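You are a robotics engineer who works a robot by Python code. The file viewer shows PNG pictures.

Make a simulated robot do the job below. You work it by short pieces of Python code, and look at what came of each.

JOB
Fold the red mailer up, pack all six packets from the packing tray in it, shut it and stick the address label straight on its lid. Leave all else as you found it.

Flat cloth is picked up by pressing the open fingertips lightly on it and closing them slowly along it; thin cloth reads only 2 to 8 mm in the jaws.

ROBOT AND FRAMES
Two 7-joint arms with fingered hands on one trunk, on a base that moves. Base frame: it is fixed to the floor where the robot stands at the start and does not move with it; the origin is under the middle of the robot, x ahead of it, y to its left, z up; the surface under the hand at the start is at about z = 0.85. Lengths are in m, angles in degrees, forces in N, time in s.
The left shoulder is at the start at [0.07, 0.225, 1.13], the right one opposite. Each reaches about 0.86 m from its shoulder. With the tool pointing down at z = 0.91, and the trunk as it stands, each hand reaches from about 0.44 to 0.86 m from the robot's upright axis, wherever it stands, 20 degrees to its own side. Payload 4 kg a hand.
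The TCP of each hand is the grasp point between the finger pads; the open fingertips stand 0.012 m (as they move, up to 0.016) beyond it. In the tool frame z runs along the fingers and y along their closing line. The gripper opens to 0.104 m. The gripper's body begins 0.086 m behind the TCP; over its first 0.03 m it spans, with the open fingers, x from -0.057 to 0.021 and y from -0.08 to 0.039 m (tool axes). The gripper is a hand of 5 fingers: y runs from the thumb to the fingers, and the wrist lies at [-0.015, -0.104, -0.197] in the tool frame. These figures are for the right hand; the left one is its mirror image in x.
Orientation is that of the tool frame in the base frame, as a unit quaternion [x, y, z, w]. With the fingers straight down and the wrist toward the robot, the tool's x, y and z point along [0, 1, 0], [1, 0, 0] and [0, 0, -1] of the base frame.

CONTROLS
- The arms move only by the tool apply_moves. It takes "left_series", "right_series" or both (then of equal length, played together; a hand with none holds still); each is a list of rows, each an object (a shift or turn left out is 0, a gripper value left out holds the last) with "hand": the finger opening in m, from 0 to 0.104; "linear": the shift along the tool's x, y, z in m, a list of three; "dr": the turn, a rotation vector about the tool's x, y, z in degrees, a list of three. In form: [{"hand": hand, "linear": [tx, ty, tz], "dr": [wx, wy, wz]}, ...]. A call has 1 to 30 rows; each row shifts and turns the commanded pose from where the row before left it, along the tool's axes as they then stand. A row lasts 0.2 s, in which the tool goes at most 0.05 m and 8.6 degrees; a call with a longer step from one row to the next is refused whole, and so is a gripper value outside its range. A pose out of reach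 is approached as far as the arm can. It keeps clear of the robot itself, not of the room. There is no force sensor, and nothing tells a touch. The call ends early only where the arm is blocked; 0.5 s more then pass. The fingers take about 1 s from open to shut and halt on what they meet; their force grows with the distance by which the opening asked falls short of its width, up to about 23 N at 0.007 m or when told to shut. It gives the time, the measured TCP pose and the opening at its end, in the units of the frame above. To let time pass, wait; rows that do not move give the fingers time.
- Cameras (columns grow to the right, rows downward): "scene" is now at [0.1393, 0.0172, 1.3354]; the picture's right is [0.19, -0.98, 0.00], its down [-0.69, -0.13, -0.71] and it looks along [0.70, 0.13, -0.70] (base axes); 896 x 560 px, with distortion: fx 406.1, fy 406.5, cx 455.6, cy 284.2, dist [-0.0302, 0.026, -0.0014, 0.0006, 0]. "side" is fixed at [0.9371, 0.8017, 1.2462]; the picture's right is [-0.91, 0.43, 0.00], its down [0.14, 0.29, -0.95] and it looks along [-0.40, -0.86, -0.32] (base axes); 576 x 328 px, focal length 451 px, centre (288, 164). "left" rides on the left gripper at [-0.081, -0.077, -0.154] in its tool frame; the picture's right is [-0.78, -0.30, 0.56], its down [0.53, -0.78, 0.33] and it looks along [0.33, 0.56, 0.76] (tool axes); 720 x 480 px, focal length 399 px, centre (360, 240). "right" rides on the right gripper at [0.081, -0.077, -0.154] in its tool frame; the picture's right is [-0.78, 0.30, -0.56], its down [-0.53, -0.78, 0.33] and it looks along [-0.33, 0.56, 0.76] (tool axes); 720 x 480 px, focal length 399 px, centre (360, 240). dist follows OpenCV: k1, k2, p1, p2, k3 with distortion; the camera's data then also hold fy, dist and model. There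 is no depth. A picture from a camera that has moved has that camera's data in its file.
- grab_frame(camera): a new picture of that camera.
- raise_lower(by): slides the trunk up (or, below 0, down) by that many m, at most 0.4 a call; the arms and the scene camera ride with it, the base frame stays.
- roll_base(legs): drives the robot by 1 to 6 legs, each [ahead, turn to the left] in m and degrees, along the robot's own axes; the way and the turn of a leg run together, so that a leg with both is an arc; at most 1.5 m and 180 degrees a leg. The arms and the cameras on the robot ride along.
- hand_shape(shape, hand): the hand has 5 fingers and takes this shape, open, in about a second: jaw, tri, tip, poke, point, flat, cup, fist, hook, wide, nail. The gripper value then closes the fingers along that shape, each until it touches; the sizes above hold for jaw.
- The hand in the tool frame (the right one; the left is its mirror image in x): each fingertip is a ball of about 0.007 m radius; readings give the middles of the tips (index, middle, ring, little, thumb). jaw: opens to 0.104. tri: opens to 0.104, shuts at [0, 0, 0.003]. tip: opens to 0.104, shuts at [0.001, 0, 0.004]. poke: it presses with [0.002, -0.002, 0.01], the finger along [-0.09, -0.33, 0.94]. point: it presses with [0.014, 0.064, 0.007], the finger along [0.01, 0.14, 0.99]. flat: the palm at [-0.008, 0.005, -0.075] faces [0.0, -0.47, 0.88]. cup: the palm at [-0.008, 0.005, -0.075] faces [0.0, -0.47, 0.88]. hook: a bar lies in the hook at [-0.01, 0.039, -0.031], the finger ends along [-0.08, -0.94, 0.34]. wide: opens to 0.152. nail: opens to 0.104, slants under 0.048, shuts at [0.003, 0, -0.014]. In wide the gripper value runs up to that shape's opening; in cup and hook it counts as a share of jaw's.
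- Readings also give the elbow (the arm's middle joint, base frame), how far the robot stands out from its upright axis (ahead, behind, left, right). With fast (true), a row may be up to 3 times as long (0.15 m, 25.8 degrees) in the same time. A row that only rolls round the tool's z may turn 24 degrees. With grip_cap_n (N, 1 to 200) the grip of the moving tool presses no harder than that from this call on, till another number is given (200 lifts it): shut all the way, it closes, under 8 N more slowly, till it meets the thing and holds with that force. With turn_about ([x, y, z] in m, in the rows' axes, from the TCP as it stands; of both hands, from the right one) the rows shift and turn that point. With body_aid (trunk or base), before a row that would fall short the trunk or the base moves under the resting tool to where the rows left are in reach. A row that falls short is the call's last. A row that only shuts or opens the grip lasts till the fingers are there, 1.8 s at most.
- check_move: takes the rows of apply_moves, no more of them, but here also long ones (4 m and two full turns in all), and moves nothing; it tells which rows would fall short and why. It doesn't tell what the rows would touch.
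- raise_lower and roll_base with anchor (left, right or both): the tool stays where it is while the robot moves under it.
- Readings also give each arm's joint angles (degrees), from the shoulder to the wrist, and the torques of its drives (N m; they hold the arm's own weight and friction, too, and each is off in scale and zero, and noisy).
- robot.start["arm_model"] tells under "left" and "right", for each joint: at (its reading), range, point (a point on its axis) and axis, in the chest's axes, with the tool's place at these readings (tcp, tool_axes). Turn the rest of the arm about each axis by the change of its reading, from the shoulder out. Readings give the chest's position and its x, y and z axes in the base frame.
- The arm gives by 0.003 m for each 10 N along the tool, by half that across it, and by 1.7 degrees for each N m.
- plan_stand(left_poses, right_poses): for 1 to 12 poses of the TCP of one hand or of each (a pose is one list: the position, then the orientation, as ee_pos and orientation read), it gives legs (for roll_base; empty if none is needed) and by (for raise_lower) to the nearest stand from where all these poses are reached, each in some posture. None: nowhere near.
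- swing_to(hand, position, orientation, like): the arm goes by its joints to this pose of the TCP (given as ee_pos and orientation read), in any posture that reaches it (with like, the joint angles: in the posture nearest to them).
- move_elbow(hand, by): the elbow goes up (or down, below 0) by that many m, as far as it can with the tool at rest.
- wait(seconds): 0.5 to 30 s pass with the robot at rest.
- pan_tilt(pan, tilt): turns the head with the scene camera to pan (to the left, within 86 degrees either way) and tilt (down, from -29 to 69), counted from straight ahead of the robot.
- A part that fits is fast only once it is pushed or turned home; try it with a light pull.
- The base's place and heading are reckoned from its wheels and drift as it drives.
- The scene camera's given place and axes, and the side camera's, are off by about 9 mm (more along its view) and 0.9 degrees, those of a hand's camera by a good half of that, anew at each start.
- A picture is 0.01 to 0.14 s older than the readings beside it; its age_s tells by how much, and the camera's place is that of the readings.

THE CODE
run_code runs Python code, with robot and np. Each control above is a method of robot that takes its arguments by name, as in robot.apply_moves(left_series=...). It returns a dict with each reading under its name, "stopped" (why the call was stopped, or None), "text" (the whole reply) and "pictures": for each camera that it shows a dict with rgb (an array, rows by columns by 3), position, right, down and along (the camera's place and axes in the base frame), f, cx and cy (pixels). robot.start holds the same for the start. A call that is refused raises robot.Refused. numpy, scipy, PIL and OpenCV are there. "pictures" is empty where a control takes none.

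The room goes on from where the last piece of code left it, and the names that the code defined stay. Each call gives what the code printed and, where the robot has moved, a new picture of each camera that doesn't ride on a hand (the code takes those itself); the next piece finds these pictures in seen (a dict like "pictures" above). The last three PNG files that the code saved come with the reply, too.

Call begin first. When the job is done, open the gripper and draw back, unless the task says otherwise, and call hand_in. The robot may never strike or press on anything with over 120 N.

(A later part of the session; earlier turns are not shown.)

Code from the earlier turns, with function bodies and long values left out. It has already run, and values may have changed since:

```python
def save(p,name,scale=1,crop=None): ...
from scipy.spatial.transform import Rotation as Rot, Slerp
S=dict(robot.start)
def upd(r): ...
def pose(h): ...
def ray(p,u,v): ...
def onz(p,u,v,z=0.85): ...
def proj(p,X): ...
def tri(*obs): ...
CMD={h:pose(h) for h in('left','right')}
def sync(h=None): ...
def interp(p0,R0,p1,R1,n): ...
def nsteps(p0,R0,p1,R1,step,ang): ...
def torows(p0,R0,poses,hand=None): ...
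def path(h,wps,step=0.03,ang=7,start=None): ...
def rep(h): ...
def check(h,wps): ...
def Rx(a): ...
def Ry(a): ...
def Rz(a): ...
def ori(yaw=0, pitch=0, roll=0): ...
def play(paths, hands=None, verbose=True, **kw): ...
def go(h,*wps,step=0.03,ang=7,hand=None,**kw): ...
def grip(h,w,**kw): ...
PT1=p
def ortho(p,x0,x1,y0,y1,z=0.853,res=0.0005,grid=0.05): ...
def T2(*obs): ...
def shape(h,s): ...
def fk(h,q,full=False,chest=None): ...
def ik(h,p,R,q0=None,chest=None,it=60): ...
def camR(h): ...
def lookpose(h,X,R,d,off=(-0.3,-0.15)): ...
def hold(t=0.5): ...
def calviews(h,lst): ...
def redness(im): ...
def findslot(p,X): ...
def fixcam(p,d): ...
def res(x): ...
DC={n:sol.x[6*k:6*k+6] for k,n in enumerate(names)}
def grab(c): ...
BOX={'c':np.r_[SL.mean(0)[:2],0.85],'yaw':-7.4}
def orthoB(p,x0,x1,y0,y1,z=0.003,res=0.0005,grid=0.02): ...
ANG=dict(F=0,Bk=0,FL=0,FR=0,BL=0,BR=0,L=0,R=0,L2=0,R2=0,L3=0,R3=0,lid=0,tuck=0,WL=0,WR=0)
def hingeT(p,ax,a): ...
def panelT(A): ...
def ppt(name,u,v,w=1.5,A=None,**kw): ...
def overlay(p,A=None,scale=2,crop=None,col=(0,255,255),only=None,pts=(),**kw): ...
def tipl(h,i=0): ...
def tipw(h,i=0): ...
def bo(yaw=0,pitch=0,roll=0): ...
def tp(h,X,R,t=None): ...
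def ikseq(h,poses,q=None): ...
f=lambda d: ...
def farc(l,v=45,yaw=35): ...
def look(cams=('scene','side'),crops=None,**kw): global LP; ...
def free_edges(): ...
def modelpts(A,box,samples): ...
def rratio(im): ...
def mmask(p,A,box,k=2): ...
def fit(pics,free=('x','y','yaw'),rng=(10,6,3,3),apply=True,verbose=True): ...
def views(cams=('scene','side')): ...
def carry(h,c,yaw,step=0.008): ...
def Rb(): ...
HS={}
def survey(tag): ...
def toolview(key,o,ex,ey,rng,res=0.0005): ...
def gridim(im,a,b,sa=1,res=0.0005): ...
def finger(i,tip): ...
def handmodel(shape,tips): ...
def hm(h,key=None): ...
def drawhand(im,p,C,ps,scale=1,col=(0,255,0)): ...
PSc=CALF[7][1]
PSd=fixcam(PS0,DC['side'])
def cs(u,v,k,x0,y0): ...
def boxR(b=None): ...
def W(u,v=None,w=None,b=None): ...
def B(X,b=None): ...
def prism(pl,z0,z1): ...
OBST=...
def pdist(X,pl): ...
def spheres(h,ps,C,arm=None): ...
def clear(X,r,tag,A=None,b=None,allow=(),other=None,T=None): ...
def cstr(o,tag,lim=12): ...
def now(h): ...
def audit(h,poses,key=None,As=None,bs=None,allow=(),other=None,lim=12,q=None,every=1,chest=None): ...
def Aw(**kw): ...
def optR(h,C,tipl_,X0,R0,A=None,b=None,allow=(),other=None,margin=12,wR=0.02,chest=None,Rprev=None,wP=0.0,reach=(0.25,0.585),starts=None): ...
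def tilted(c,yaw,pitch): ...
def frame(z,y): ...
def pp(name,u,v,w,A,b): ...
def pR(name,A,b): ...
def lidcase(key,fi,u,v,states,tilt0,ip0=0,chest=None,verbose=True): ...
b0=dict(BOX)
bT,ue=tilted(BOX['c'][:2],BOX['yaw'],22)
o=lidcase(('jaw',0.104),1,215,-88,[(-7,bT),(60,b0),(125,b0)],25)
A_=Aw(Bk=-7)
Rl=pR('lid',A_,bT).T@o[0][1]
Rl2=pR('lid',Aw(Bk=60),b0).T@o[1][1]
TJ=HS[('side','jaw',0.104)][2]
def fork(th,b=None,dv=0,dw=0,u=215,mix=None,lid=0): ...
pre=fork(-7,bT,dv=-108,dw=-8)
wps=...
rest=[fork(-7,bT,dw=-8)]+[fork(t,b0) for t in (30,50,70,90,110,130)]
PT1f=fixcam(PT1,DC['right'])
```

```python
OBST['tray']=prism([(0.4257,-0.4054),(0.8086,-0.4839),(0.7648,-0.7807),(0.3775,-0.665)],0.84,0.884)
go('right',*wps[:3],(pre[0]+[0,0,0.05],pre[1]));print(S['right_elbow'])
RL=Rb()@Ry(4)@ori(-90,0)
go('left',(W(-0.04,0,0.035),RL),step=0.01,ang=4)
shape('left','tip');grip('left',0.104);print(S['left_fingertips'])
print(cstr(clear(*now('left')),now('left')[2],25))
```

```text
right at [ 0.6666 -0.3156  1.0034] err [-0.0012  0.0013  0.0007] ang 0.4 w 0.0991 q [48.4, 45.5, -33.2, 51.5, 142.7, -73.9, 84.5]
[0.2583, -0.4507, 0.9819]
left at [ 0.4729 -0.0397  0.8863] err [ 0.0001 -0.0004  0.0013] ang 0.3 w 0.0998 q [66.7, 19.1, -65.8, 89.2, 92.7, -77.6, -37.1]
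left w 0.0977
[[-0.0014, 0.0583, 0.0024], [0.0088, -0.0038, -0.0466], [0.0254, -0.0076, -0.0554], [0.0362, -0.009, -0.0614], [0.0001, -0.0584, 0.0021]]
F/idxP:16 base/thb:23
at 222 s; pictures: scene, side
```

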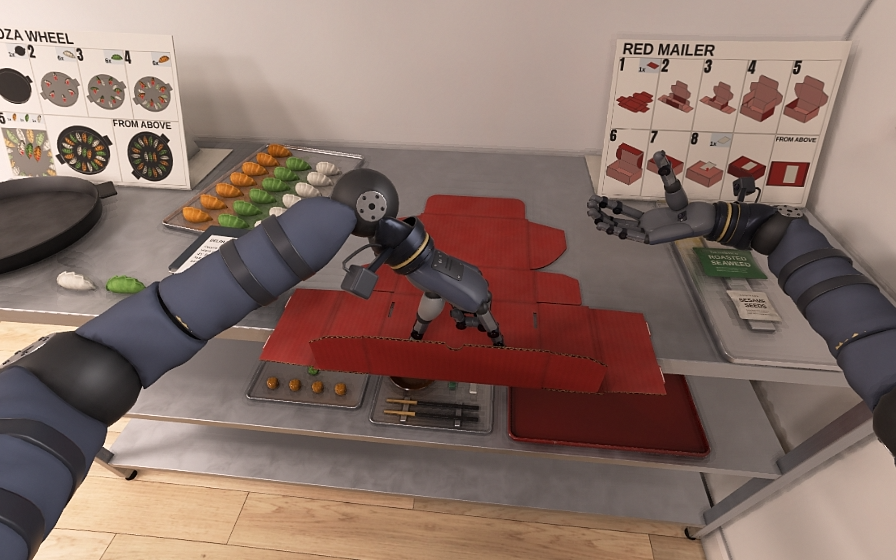

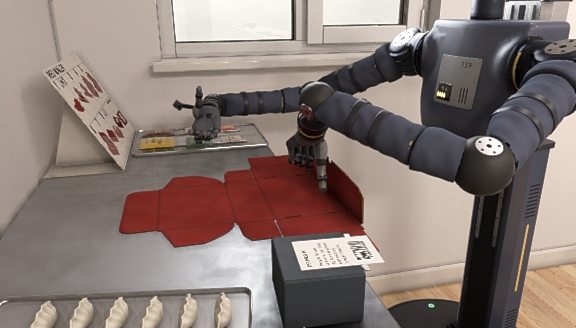

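```python
RLl=Ry(4)@ori(-90,0)
def seesaw(pit,extra=0.0025,u=-0.051):
    b,_=tilted(b0['c'][:2],b0['yaw'],pit);return (W(u,0,0.0123-extra,b),boxR(b)@RLl)
go('left',(W(-0.051,0,0.02),RL),seesaw(0,0),step=0.005)
go('left',*[seesaw(p) for p in (0,3,6,9,12)],step=0.002,ang=1.5)
BOX.update(tilted(b0['c'][:2],b0['yaw'],12)[0]);ANG['Bk']=-5
V=views(('scene','side','right'));fit(V,('x','y','z','yaw','pitch','Bk','lid'),rng=(15,10,6,3));look(('scene','side','right'))
```

```text
left at [ 0.4619 -0.0373  0.8642] err [-0.0001 -0.0002  0.0019] ang 0.2 w 0.0977 q [64.0, 20.4, -66.7, 91.3, 91.0, -75.7, -37.2]
left at [ 0.461  -0.0368  0.8553] err [0.0002 0.0001 0.0028] ang 0.1 w 0.0964 q [61.5, 24.5, -68.0, 101.6, 80.0, -68.3, -35.8]
fit n [168, 123, 55] med 0.70 c [ 0.5119 -0.0467  0.8523] yaw -11.36 {'pitch': np.float64(10.1), 'Bk': np.float64(-2.8), 'lid': np.float64(0.2)}
at 230 s; pictures: scene, side, a.png, b.png, c.png
```

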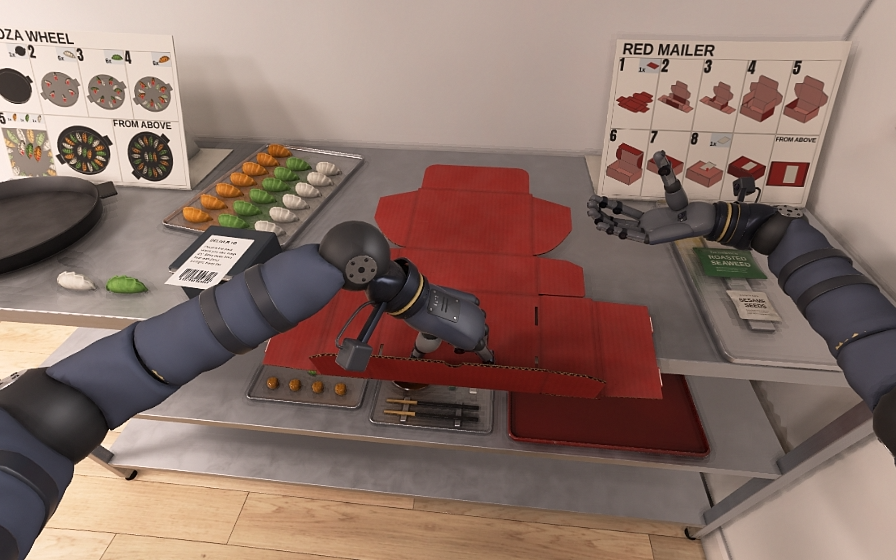

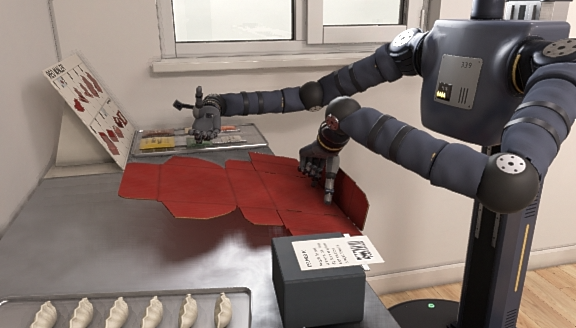

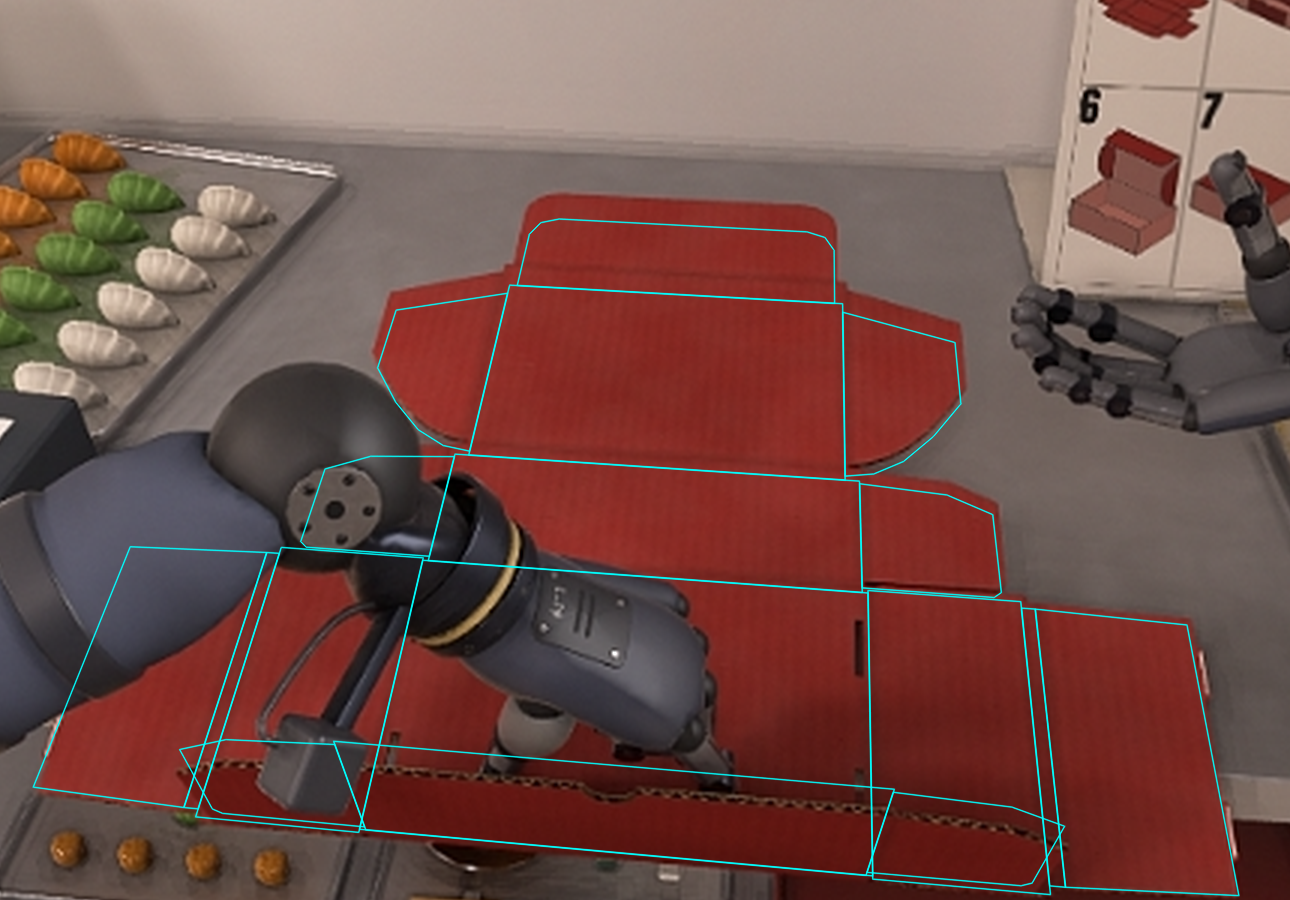

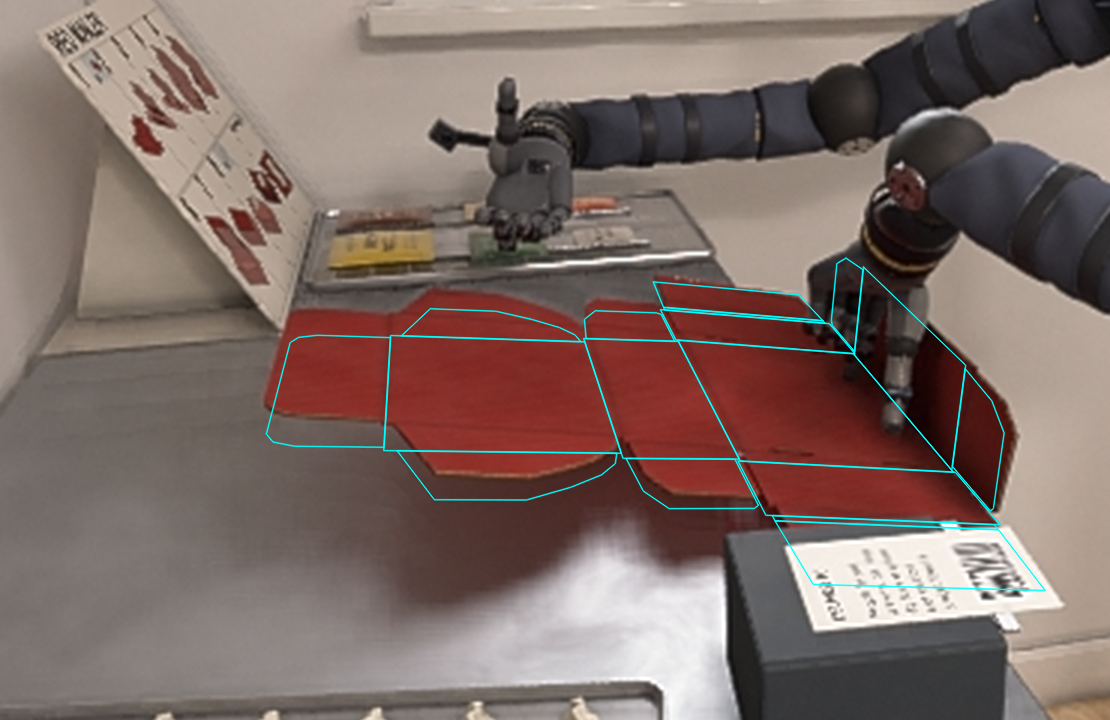

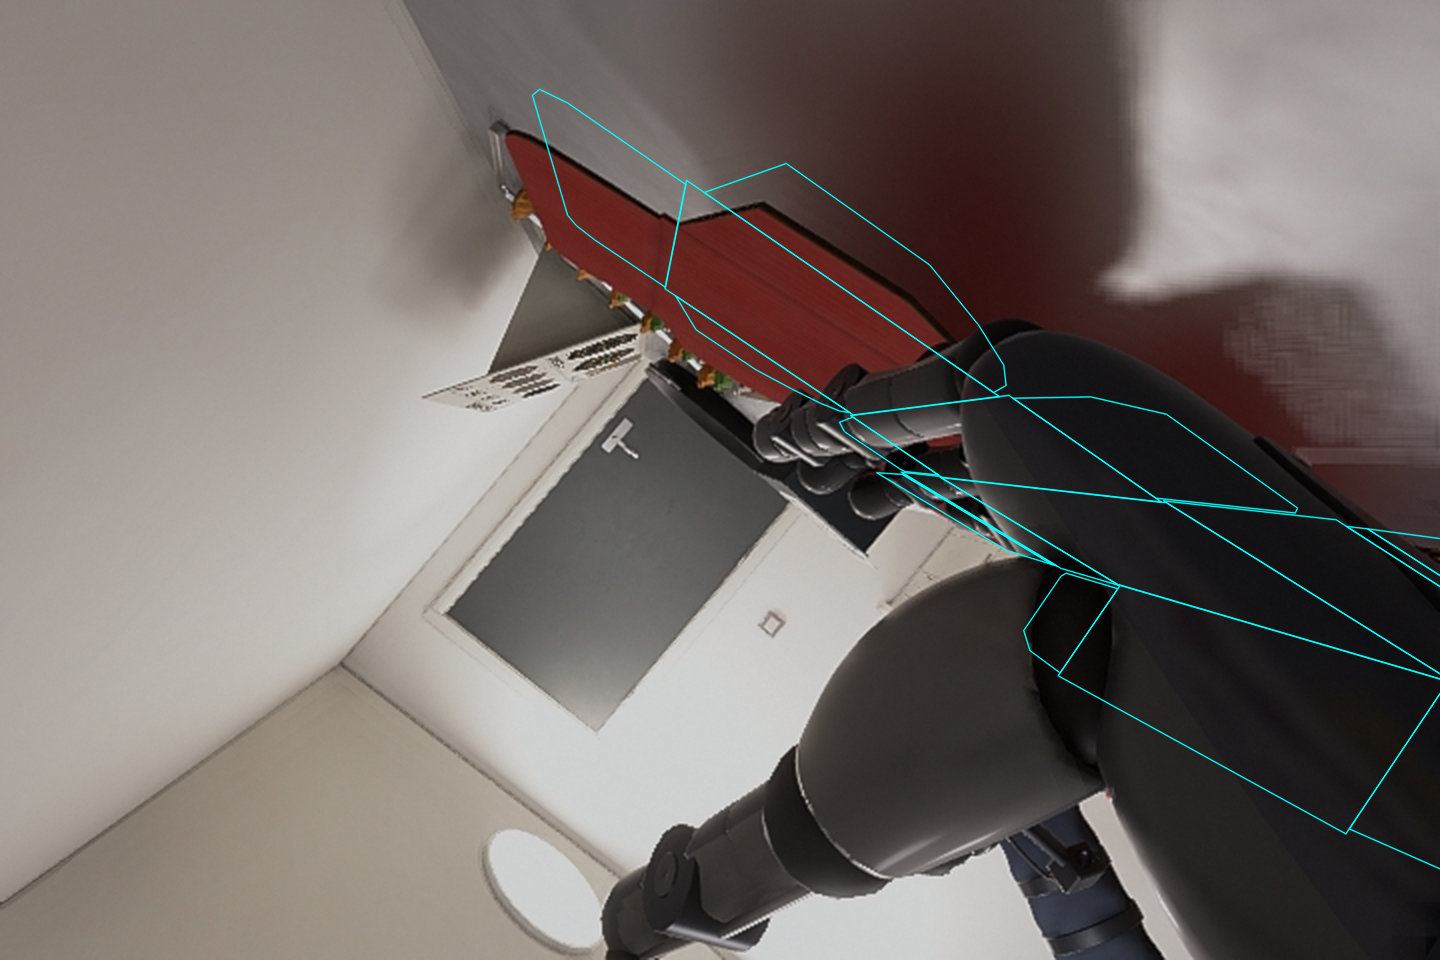

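```python
def refit(free=('x','y','yaw'),cams=('scene','side'),rng=(12,8,5,3),show=True,crops=None):
    global V
    V=views(cams);fit(V,free,rng=rng)
    if show:
        cr={'scene':(230,60,700,440),'side':(60,60,400,300)};cr.update(crops or {})
        for c,p,n in zip(cams,V,'abc'): save(overlay(p,scale={'scene':2.5,'side':2.5}.get(c,1.5),crop=cr.get(c)),n+'.png')
hold(1)
BOX.update(tilted(b0['c'][:2],b0['yaw'],14)[0])
refit(('x','y','z','yaw','pitch','Bk','lid','F'),('scene','side','right'))
print(B(tipw('left')),B(tipw('left',4)),S['left_joint torques'])
```

```text
fit n [171, 129, 52] med 0.52 c [ 0.512  -0.0467  0.8526] yaw -11.39 {'pitch': np.float64(13.8), 'Bk': np.float64(-2.5), 'lid': np.float64(-1.3), 'F': np.float64(91.8)}
[-0.0513 -0.0486  0.01  ] [-0.0501  0.0578  0.0116] [15.03, 0.88, 6.12, 2.4, 0.11, 0.27, -0.22]
at 234 s; pictures: scene, side, a.png, b.png, c.png
```

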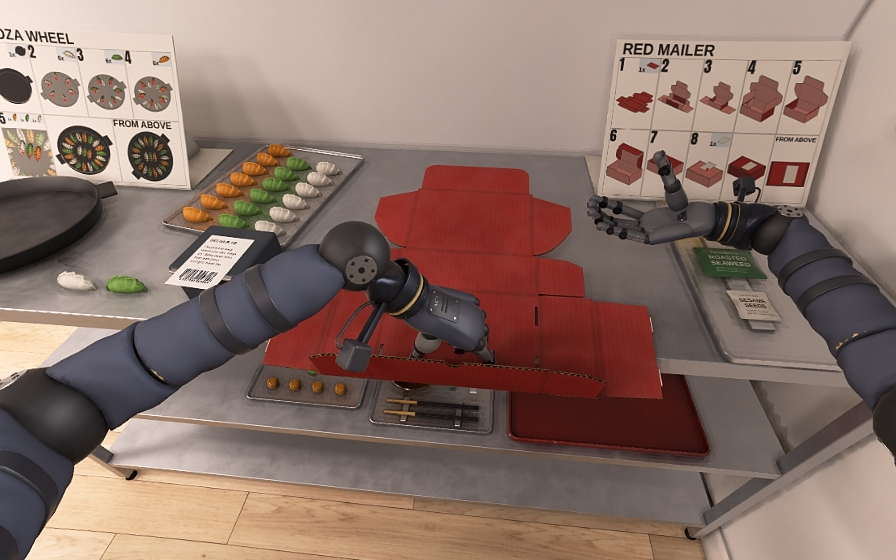

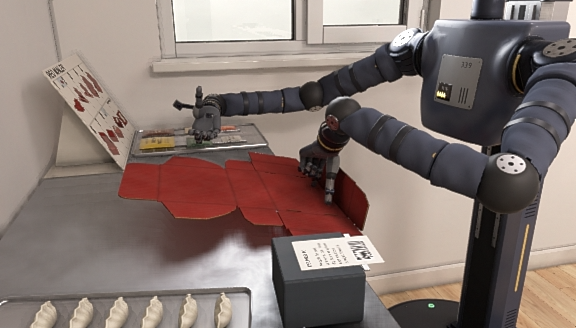

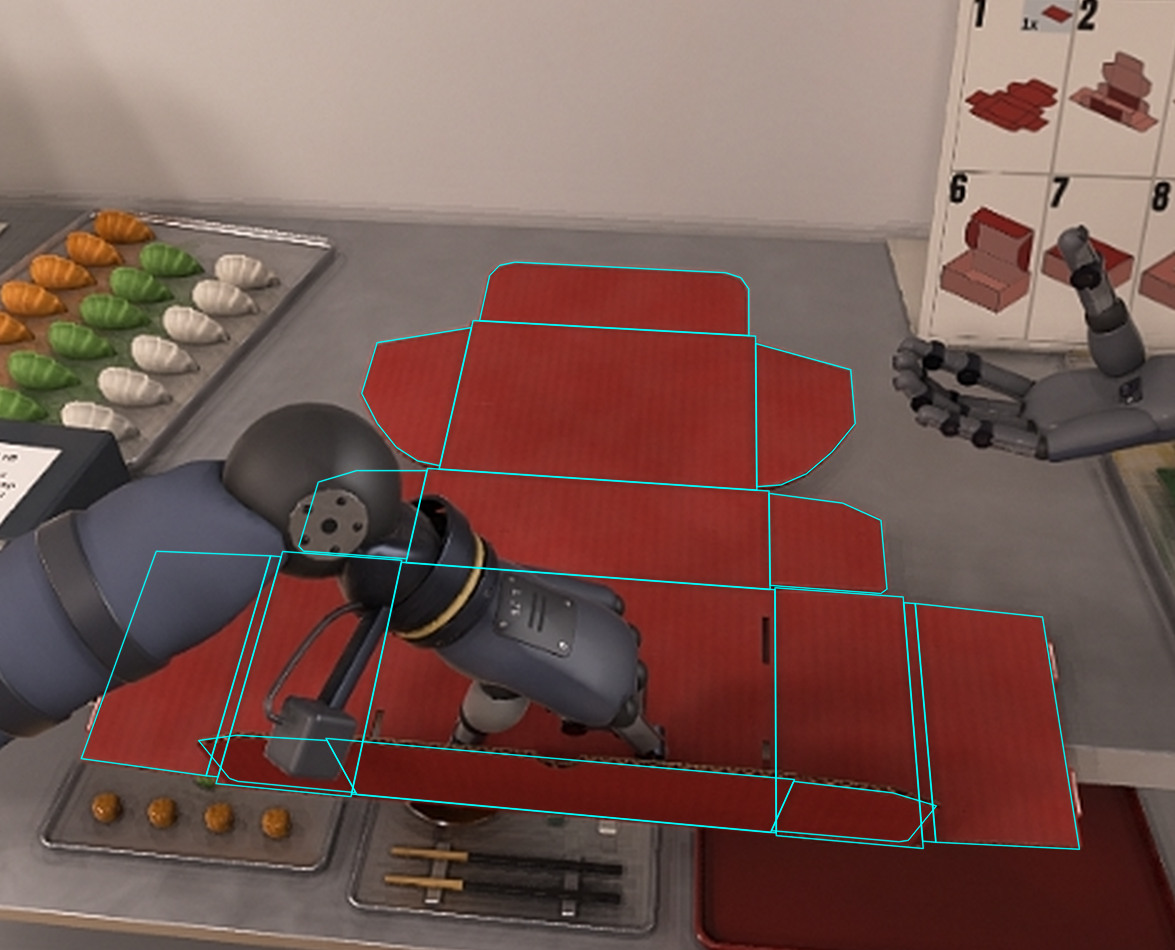

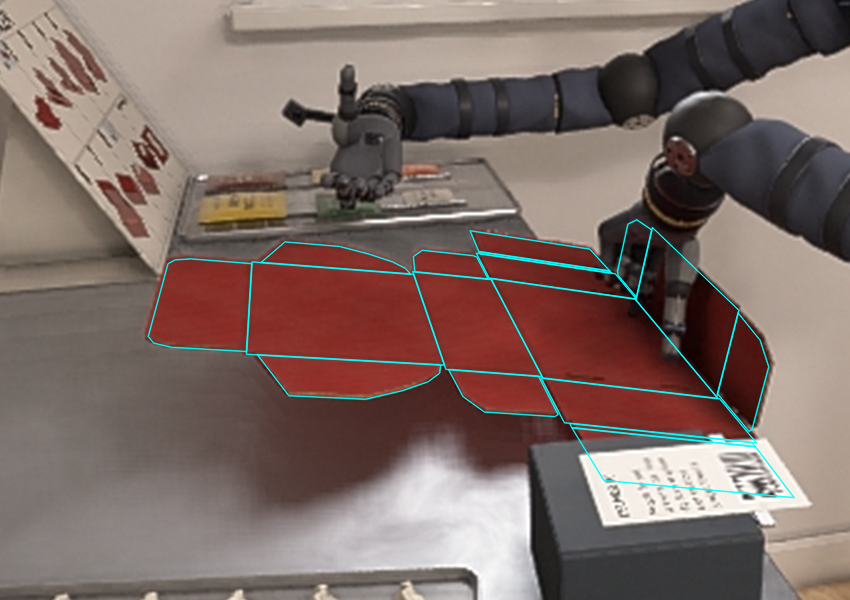

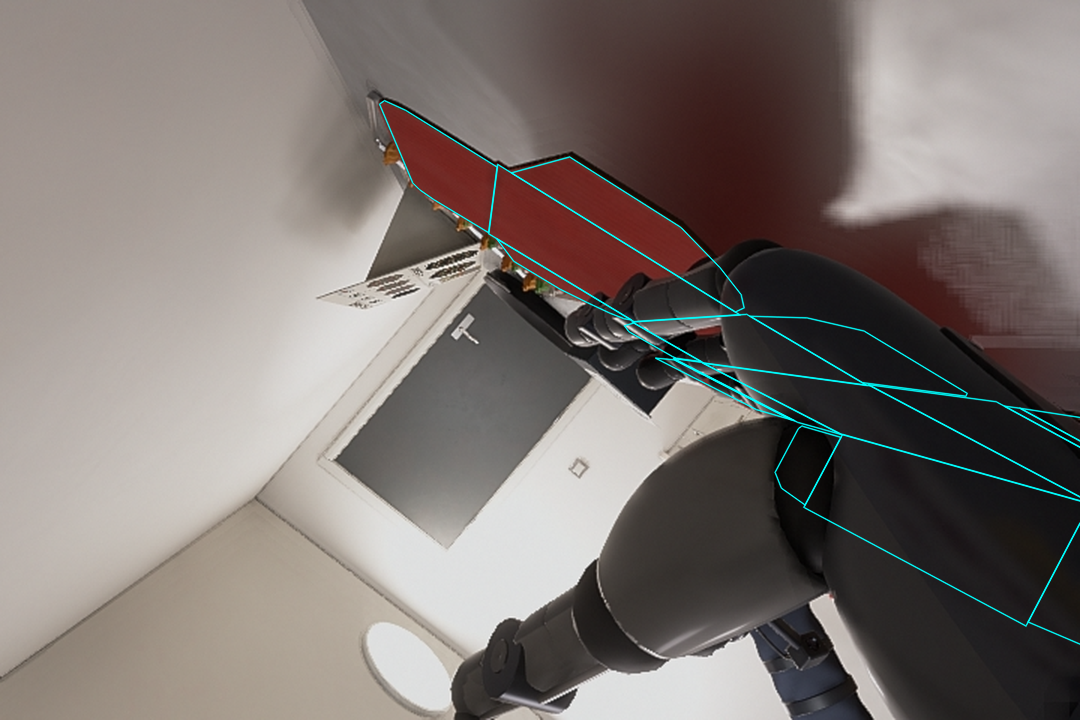

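```python
go('left',*[seesaw(p) for p in (15,18,21)],step=0.002,ang=1.5);hold(1.5)
BOX.update(tilted(b0['c'][:2],b0['yaw'],23)[0])
refit(('x','y','z','yaw','pitch','Bk','lid'),('scene','side','right'))
th=ANG['Bk'];ld=ANG['lid']
ent=[fork(th,dv=-108,dw=-8,lid=ld),fork(th,dv=-80,dw=-7,lid=ld),fork(th,dv=-40,dw=-6,lid=ld),fork(th,dv=0,dw=-5,lid=ld)]
audit('right',[CMD['right']]+ent,lim=25)
```

```text
left at [ 0.4604 -0.0365  0.8493] err [-0.0004  0.0004  0.0024] ang 0.4 w 0.0922 q [59.0, 27.3, -69.0, 108.1, 71.0, -63.1, -35.1]
fit n [165, 138, 54] med 0.43 c [ 0.5111 -0.0466  0.8545] yaw -11.36 {'pitch': np.float64(21.8), 'Bk': np.float64(-1.7), 'lid': np.float64(-1.9)}
0 [ 0.668 -0.317  1.003]  [ 49  45 -34  50 142 -75  84] WR/mid:21
1 [ 0.663 -0.316  0.961]  [ 47  42 -33  45 142 -77  75] tray/wrist:3 WR/mid:17
2 [ 0.668 -0.288  0.962]  [ 46  41 -33  49 142 -73  77] tray/arm:3 WR/mid:7
3 [ 0.676 -0.249  0.963]  [ 45  39 -34  54 141 -67  78] tray/arm:3 WR/mid:6 lid/ring:16 BR/litP:22
4 [ 0.683 -0.21   0.964]  [ 45  37 -36  57 139 -62  80] tray/arm:3 lid/mid:5 WR/idx:10 BR/palm:15 Bk/litP:19
at 239 s; pictures: scene, side, a.png, b.png, c.png
```

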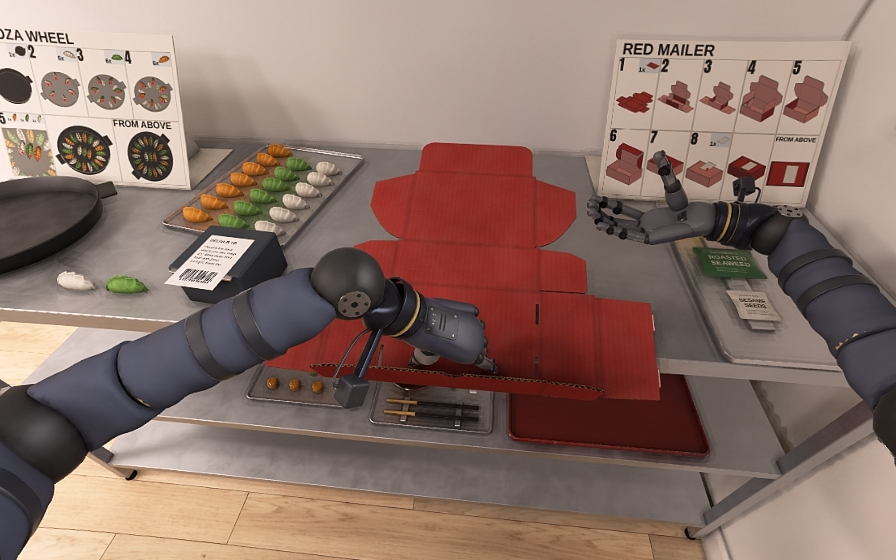

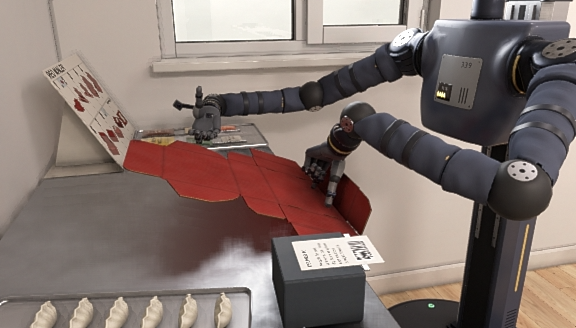

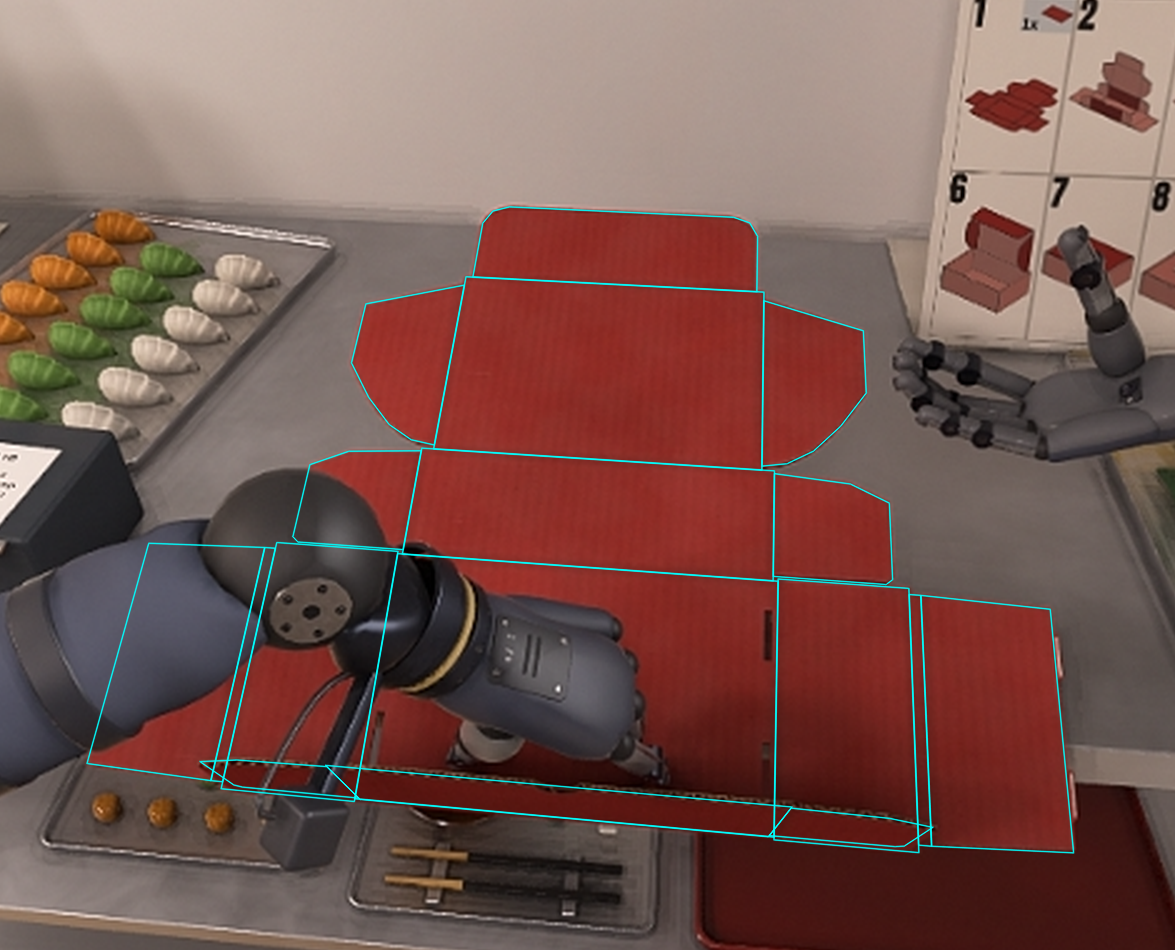

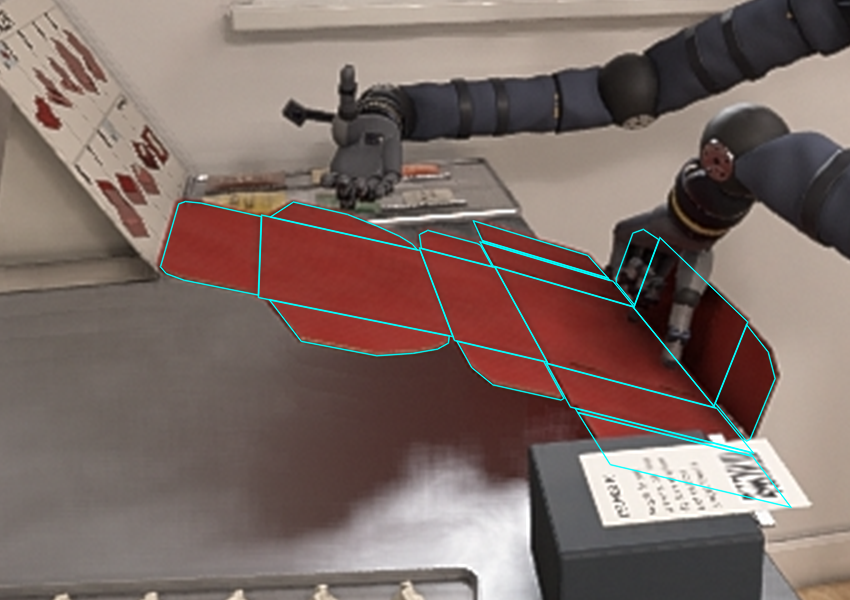

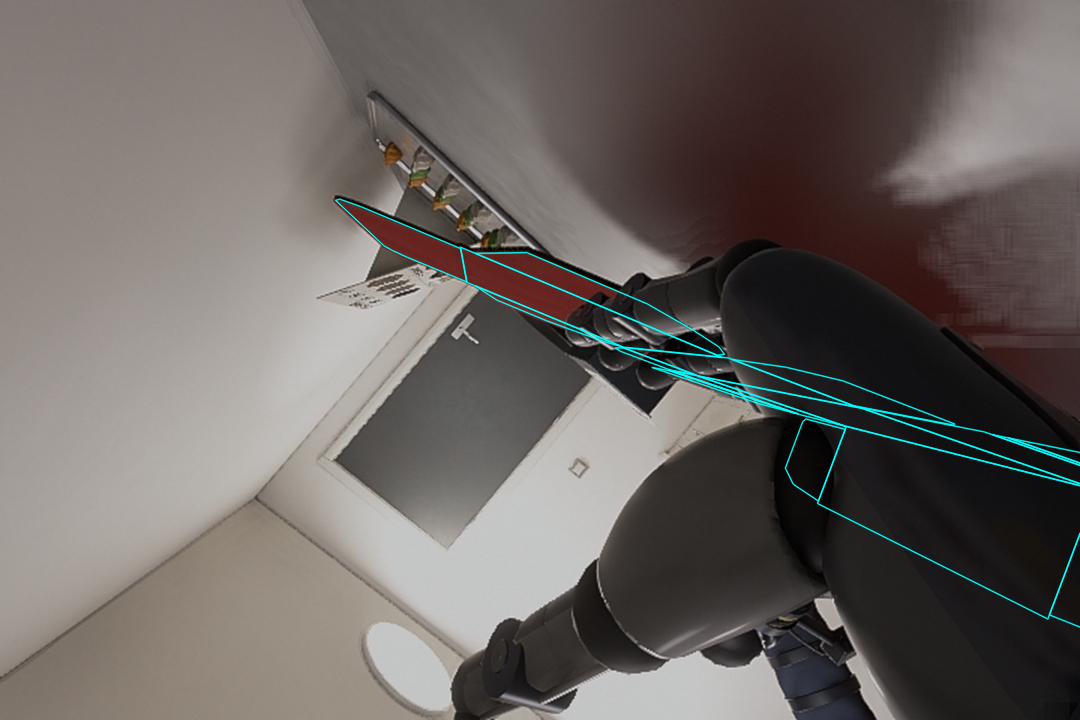

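```python
def fork(th,b=None,dv=0,dw=0,u=215,mix=None,lid=0,ext=0):
    b=b or BOX;A=Aw(Bk=th,lid=lid);a=np.clip((th-10)/50,0,1) if mix is None else mix
    Rloc=Rx(-ext)@Rl@Rot.from_rotvec(a*Rot.from_matrix(Rl.T@Rl2).as_rotvec()).as_matrix()
    R=pR('lid',A,b)@Rloc;return (pp('lid',u,-88+dv,-7+dw,A,b)-R@TJ[1],R)
ent=[fork(th,dv=-108,dw=-7,lid=ld,ext=7),fork(th,dv=-80,dw=-7,lid=ld,ext=7),fork(th,dv=-40,dw=-6,lid=ld,ext=6),fork(th,dv=0,dw=-4,lid=ld,ext=4.5)]
audit('right',ent,lim=25)
t=check('right',ent);print(t[:100])
if t.startswith('every'):
    go('right',*ent,step=0.015)
    refit(('x','y','z','yaw','pitch','Bk','lid'),('scene','side','right'))
    X,r,tag=now('right');print(cstr(clear(X,r,tag),tag,25))
```

```text
0 [ 0.663 -0.31   0.966]  [ 46  47 -35  54 139 -70  80] WR/mid:17
1 [ 0.668 -0.282  0.966]  [ 45  45 -35  58 138 -66  82] WR/mid:7
2 [ 0.676 -0.244  0.966]  [ 45  43 -36  61 137 -61  83] WR/mid:6 lid/ring:16 BR/litP:19
3 [ 0.683 -0.206  0.967]  [ 46  39 -37  62 136 -58  84] lid/mid:4 WR/litP:7 BR/litP:10 Bk/litP:17 tray/arm:21
every row is in reach
right fingertips at the last pose, as now bent (base frame): [[0.709, -0.182, 
right at [ 0.6809 -0.204   0.9686] err [-0.002   0.002   0.0013] ang 0.2 w 0.0991 q [44.4, 38.9, -35.4, 63.4, 134.1, -57.5, 85.0]
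fit n [167, 135, 85] med 0.57 c [ 0.5109 -0.0465  0.8555] yaw -11.31 {'pitch': np.float64(22.7), 'Bk': np.float64(-5.0), 'lid': np.float64(-0.5)}
lid/mid:-0 WR/idxP:4 BR/litP:6 Bk/litP:13 tray/arm:21
at 245 s; pictures: scene, side, a.png, b.png, c.png
```

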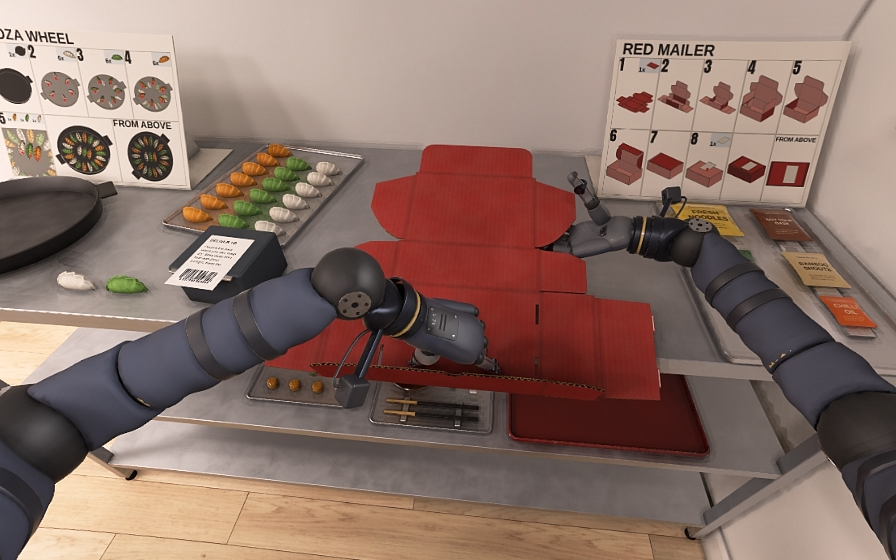

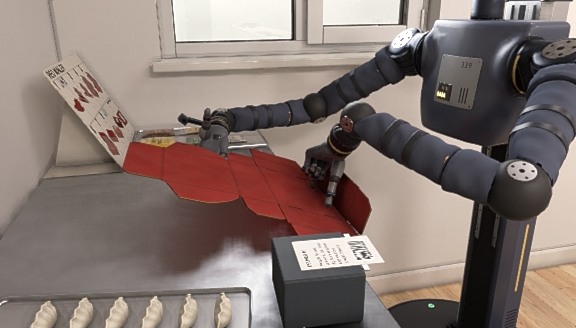

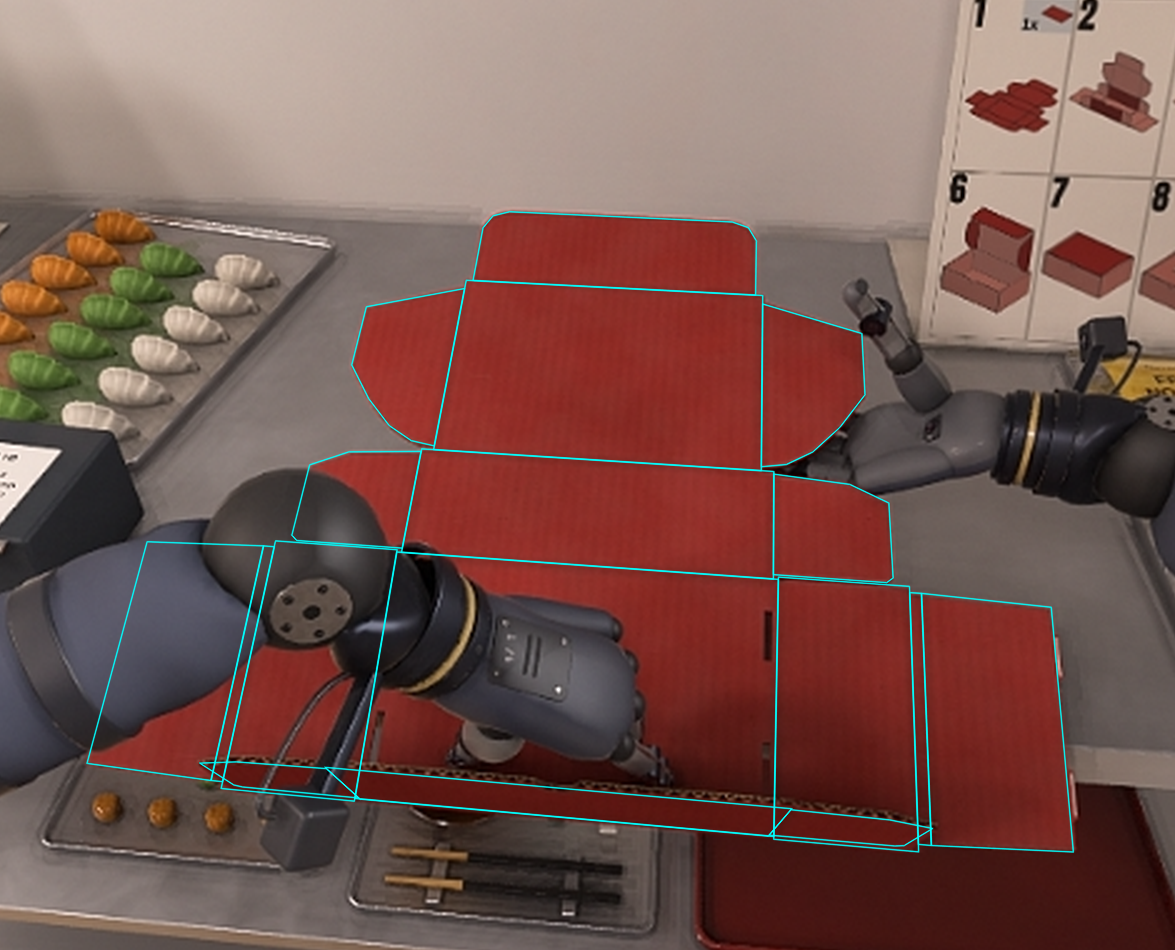

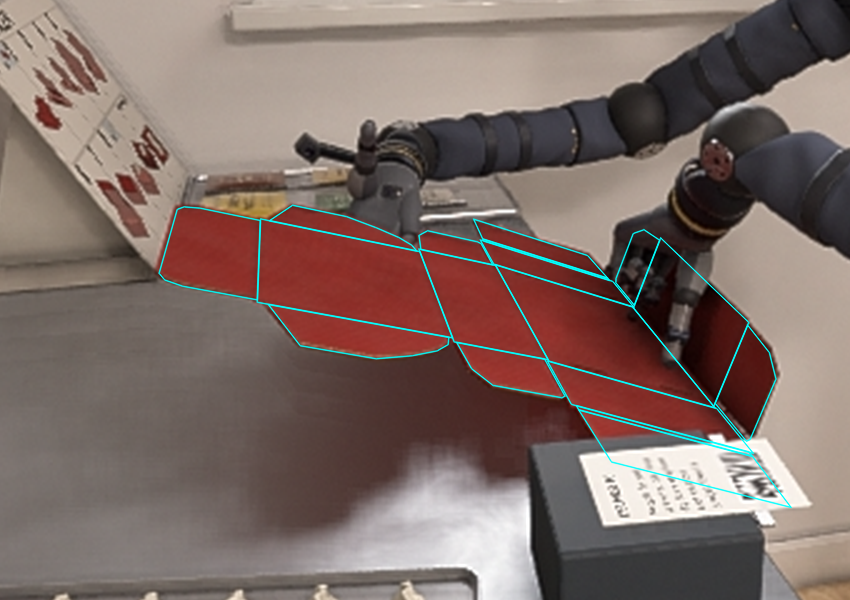

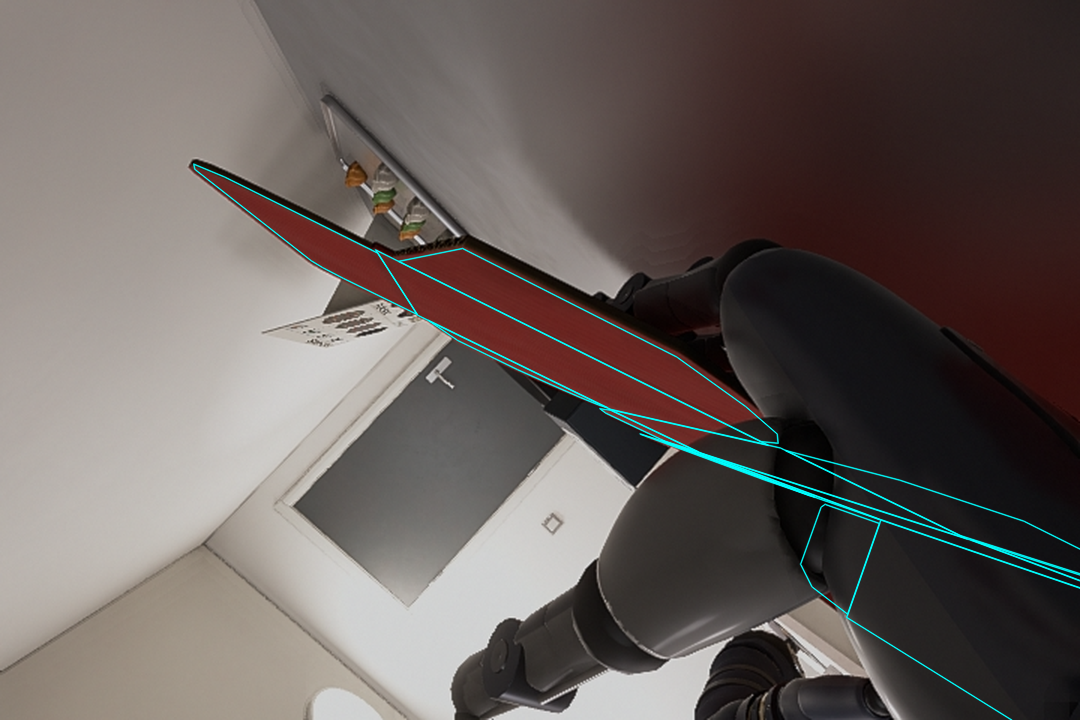

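```python
bt=dict(BOX)
def lpose(u,pit,extra):
    b,_=tilted(b0['c'][:2],b0['yaw'],pit);return (W(u,0,0.0123-extra,b),boxR(b)@RLl)
go('left',lpose(-0.04,20.5,0.002),lpose(-0.02,20,0.002),lpose(-0.005,19,0.003),step=0.004,ang=2)
lw=[lpose(0.01,15,0.004),lpose(0.022,10,0.005),lpose(0.03,5,0.007),lpose(0.03,0,0.009)]
pl=path('left',lw,0.003,1.5,start=CMD['left'])
pr=interp(*CMD['right'],*fork(34,b0,ext=3),len(pl))
audit('right',[pr[-1]],As=Aw(Bk=34,lid=0),bs=b0,lim=20)
play({'left':pl,'right':pr})
BOX=dict(b0);ANG.update(Bk=32,lid=3)
refit(('x','y','yaw','pitch','Bk','lid'),('scene','side','right'))
print(B(tipw('left')),B(tipw('left',4)),S['left_joint torques'])
```

```text
left at [ 0.503  -0.0453  0.8652] err [-0.0005  0.0001  0.0026] ang 0.7 w 0.0914 q [62.7, 23.0, -66.9, 97.4, 77.5, -65.4, -41.5]
0 [ 0.667 -0.204  0.968]  [ 48  34 -33  52 135 -71  66] lid/mid:-0 WR/litP:6 tray/arm:10 BR/litP:17 Bk/litP:19
left at [ 0.5403 -0.0512  0.862 ] err [-0.0012  0.0018  0.0087] ang 0.7 w 0.0867 q [68.0, 10.7, -65.3, 67.3, 93.5, -78.1, -51.3]
right at [ 0.6655 -0.204   0.9682] err [-0.0017  0.0004 -0.0001] ang 0.4 w 0.0985 q [46.8, 34.3, -32.0, 52.7, 134.2, -70.5, 65.3]
fit n [175, 144, 125] med 0.68 c [ 0.5128 -0.048   0.85  ] yaw -11.41 {'pitch': np.float64(0.0), 'Bk': np.float64(34.5), 'lid': np.float64(2.6)}
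[ 0.0278 -0.0484  0.0076] [0.0263 0.0583 0.0111] [13.78, 1.11, 2.41, 0.68, -1.23, 0.3, -0.47]
at 255 s; pictures: scene, side, a.png, b.png, c.png
```

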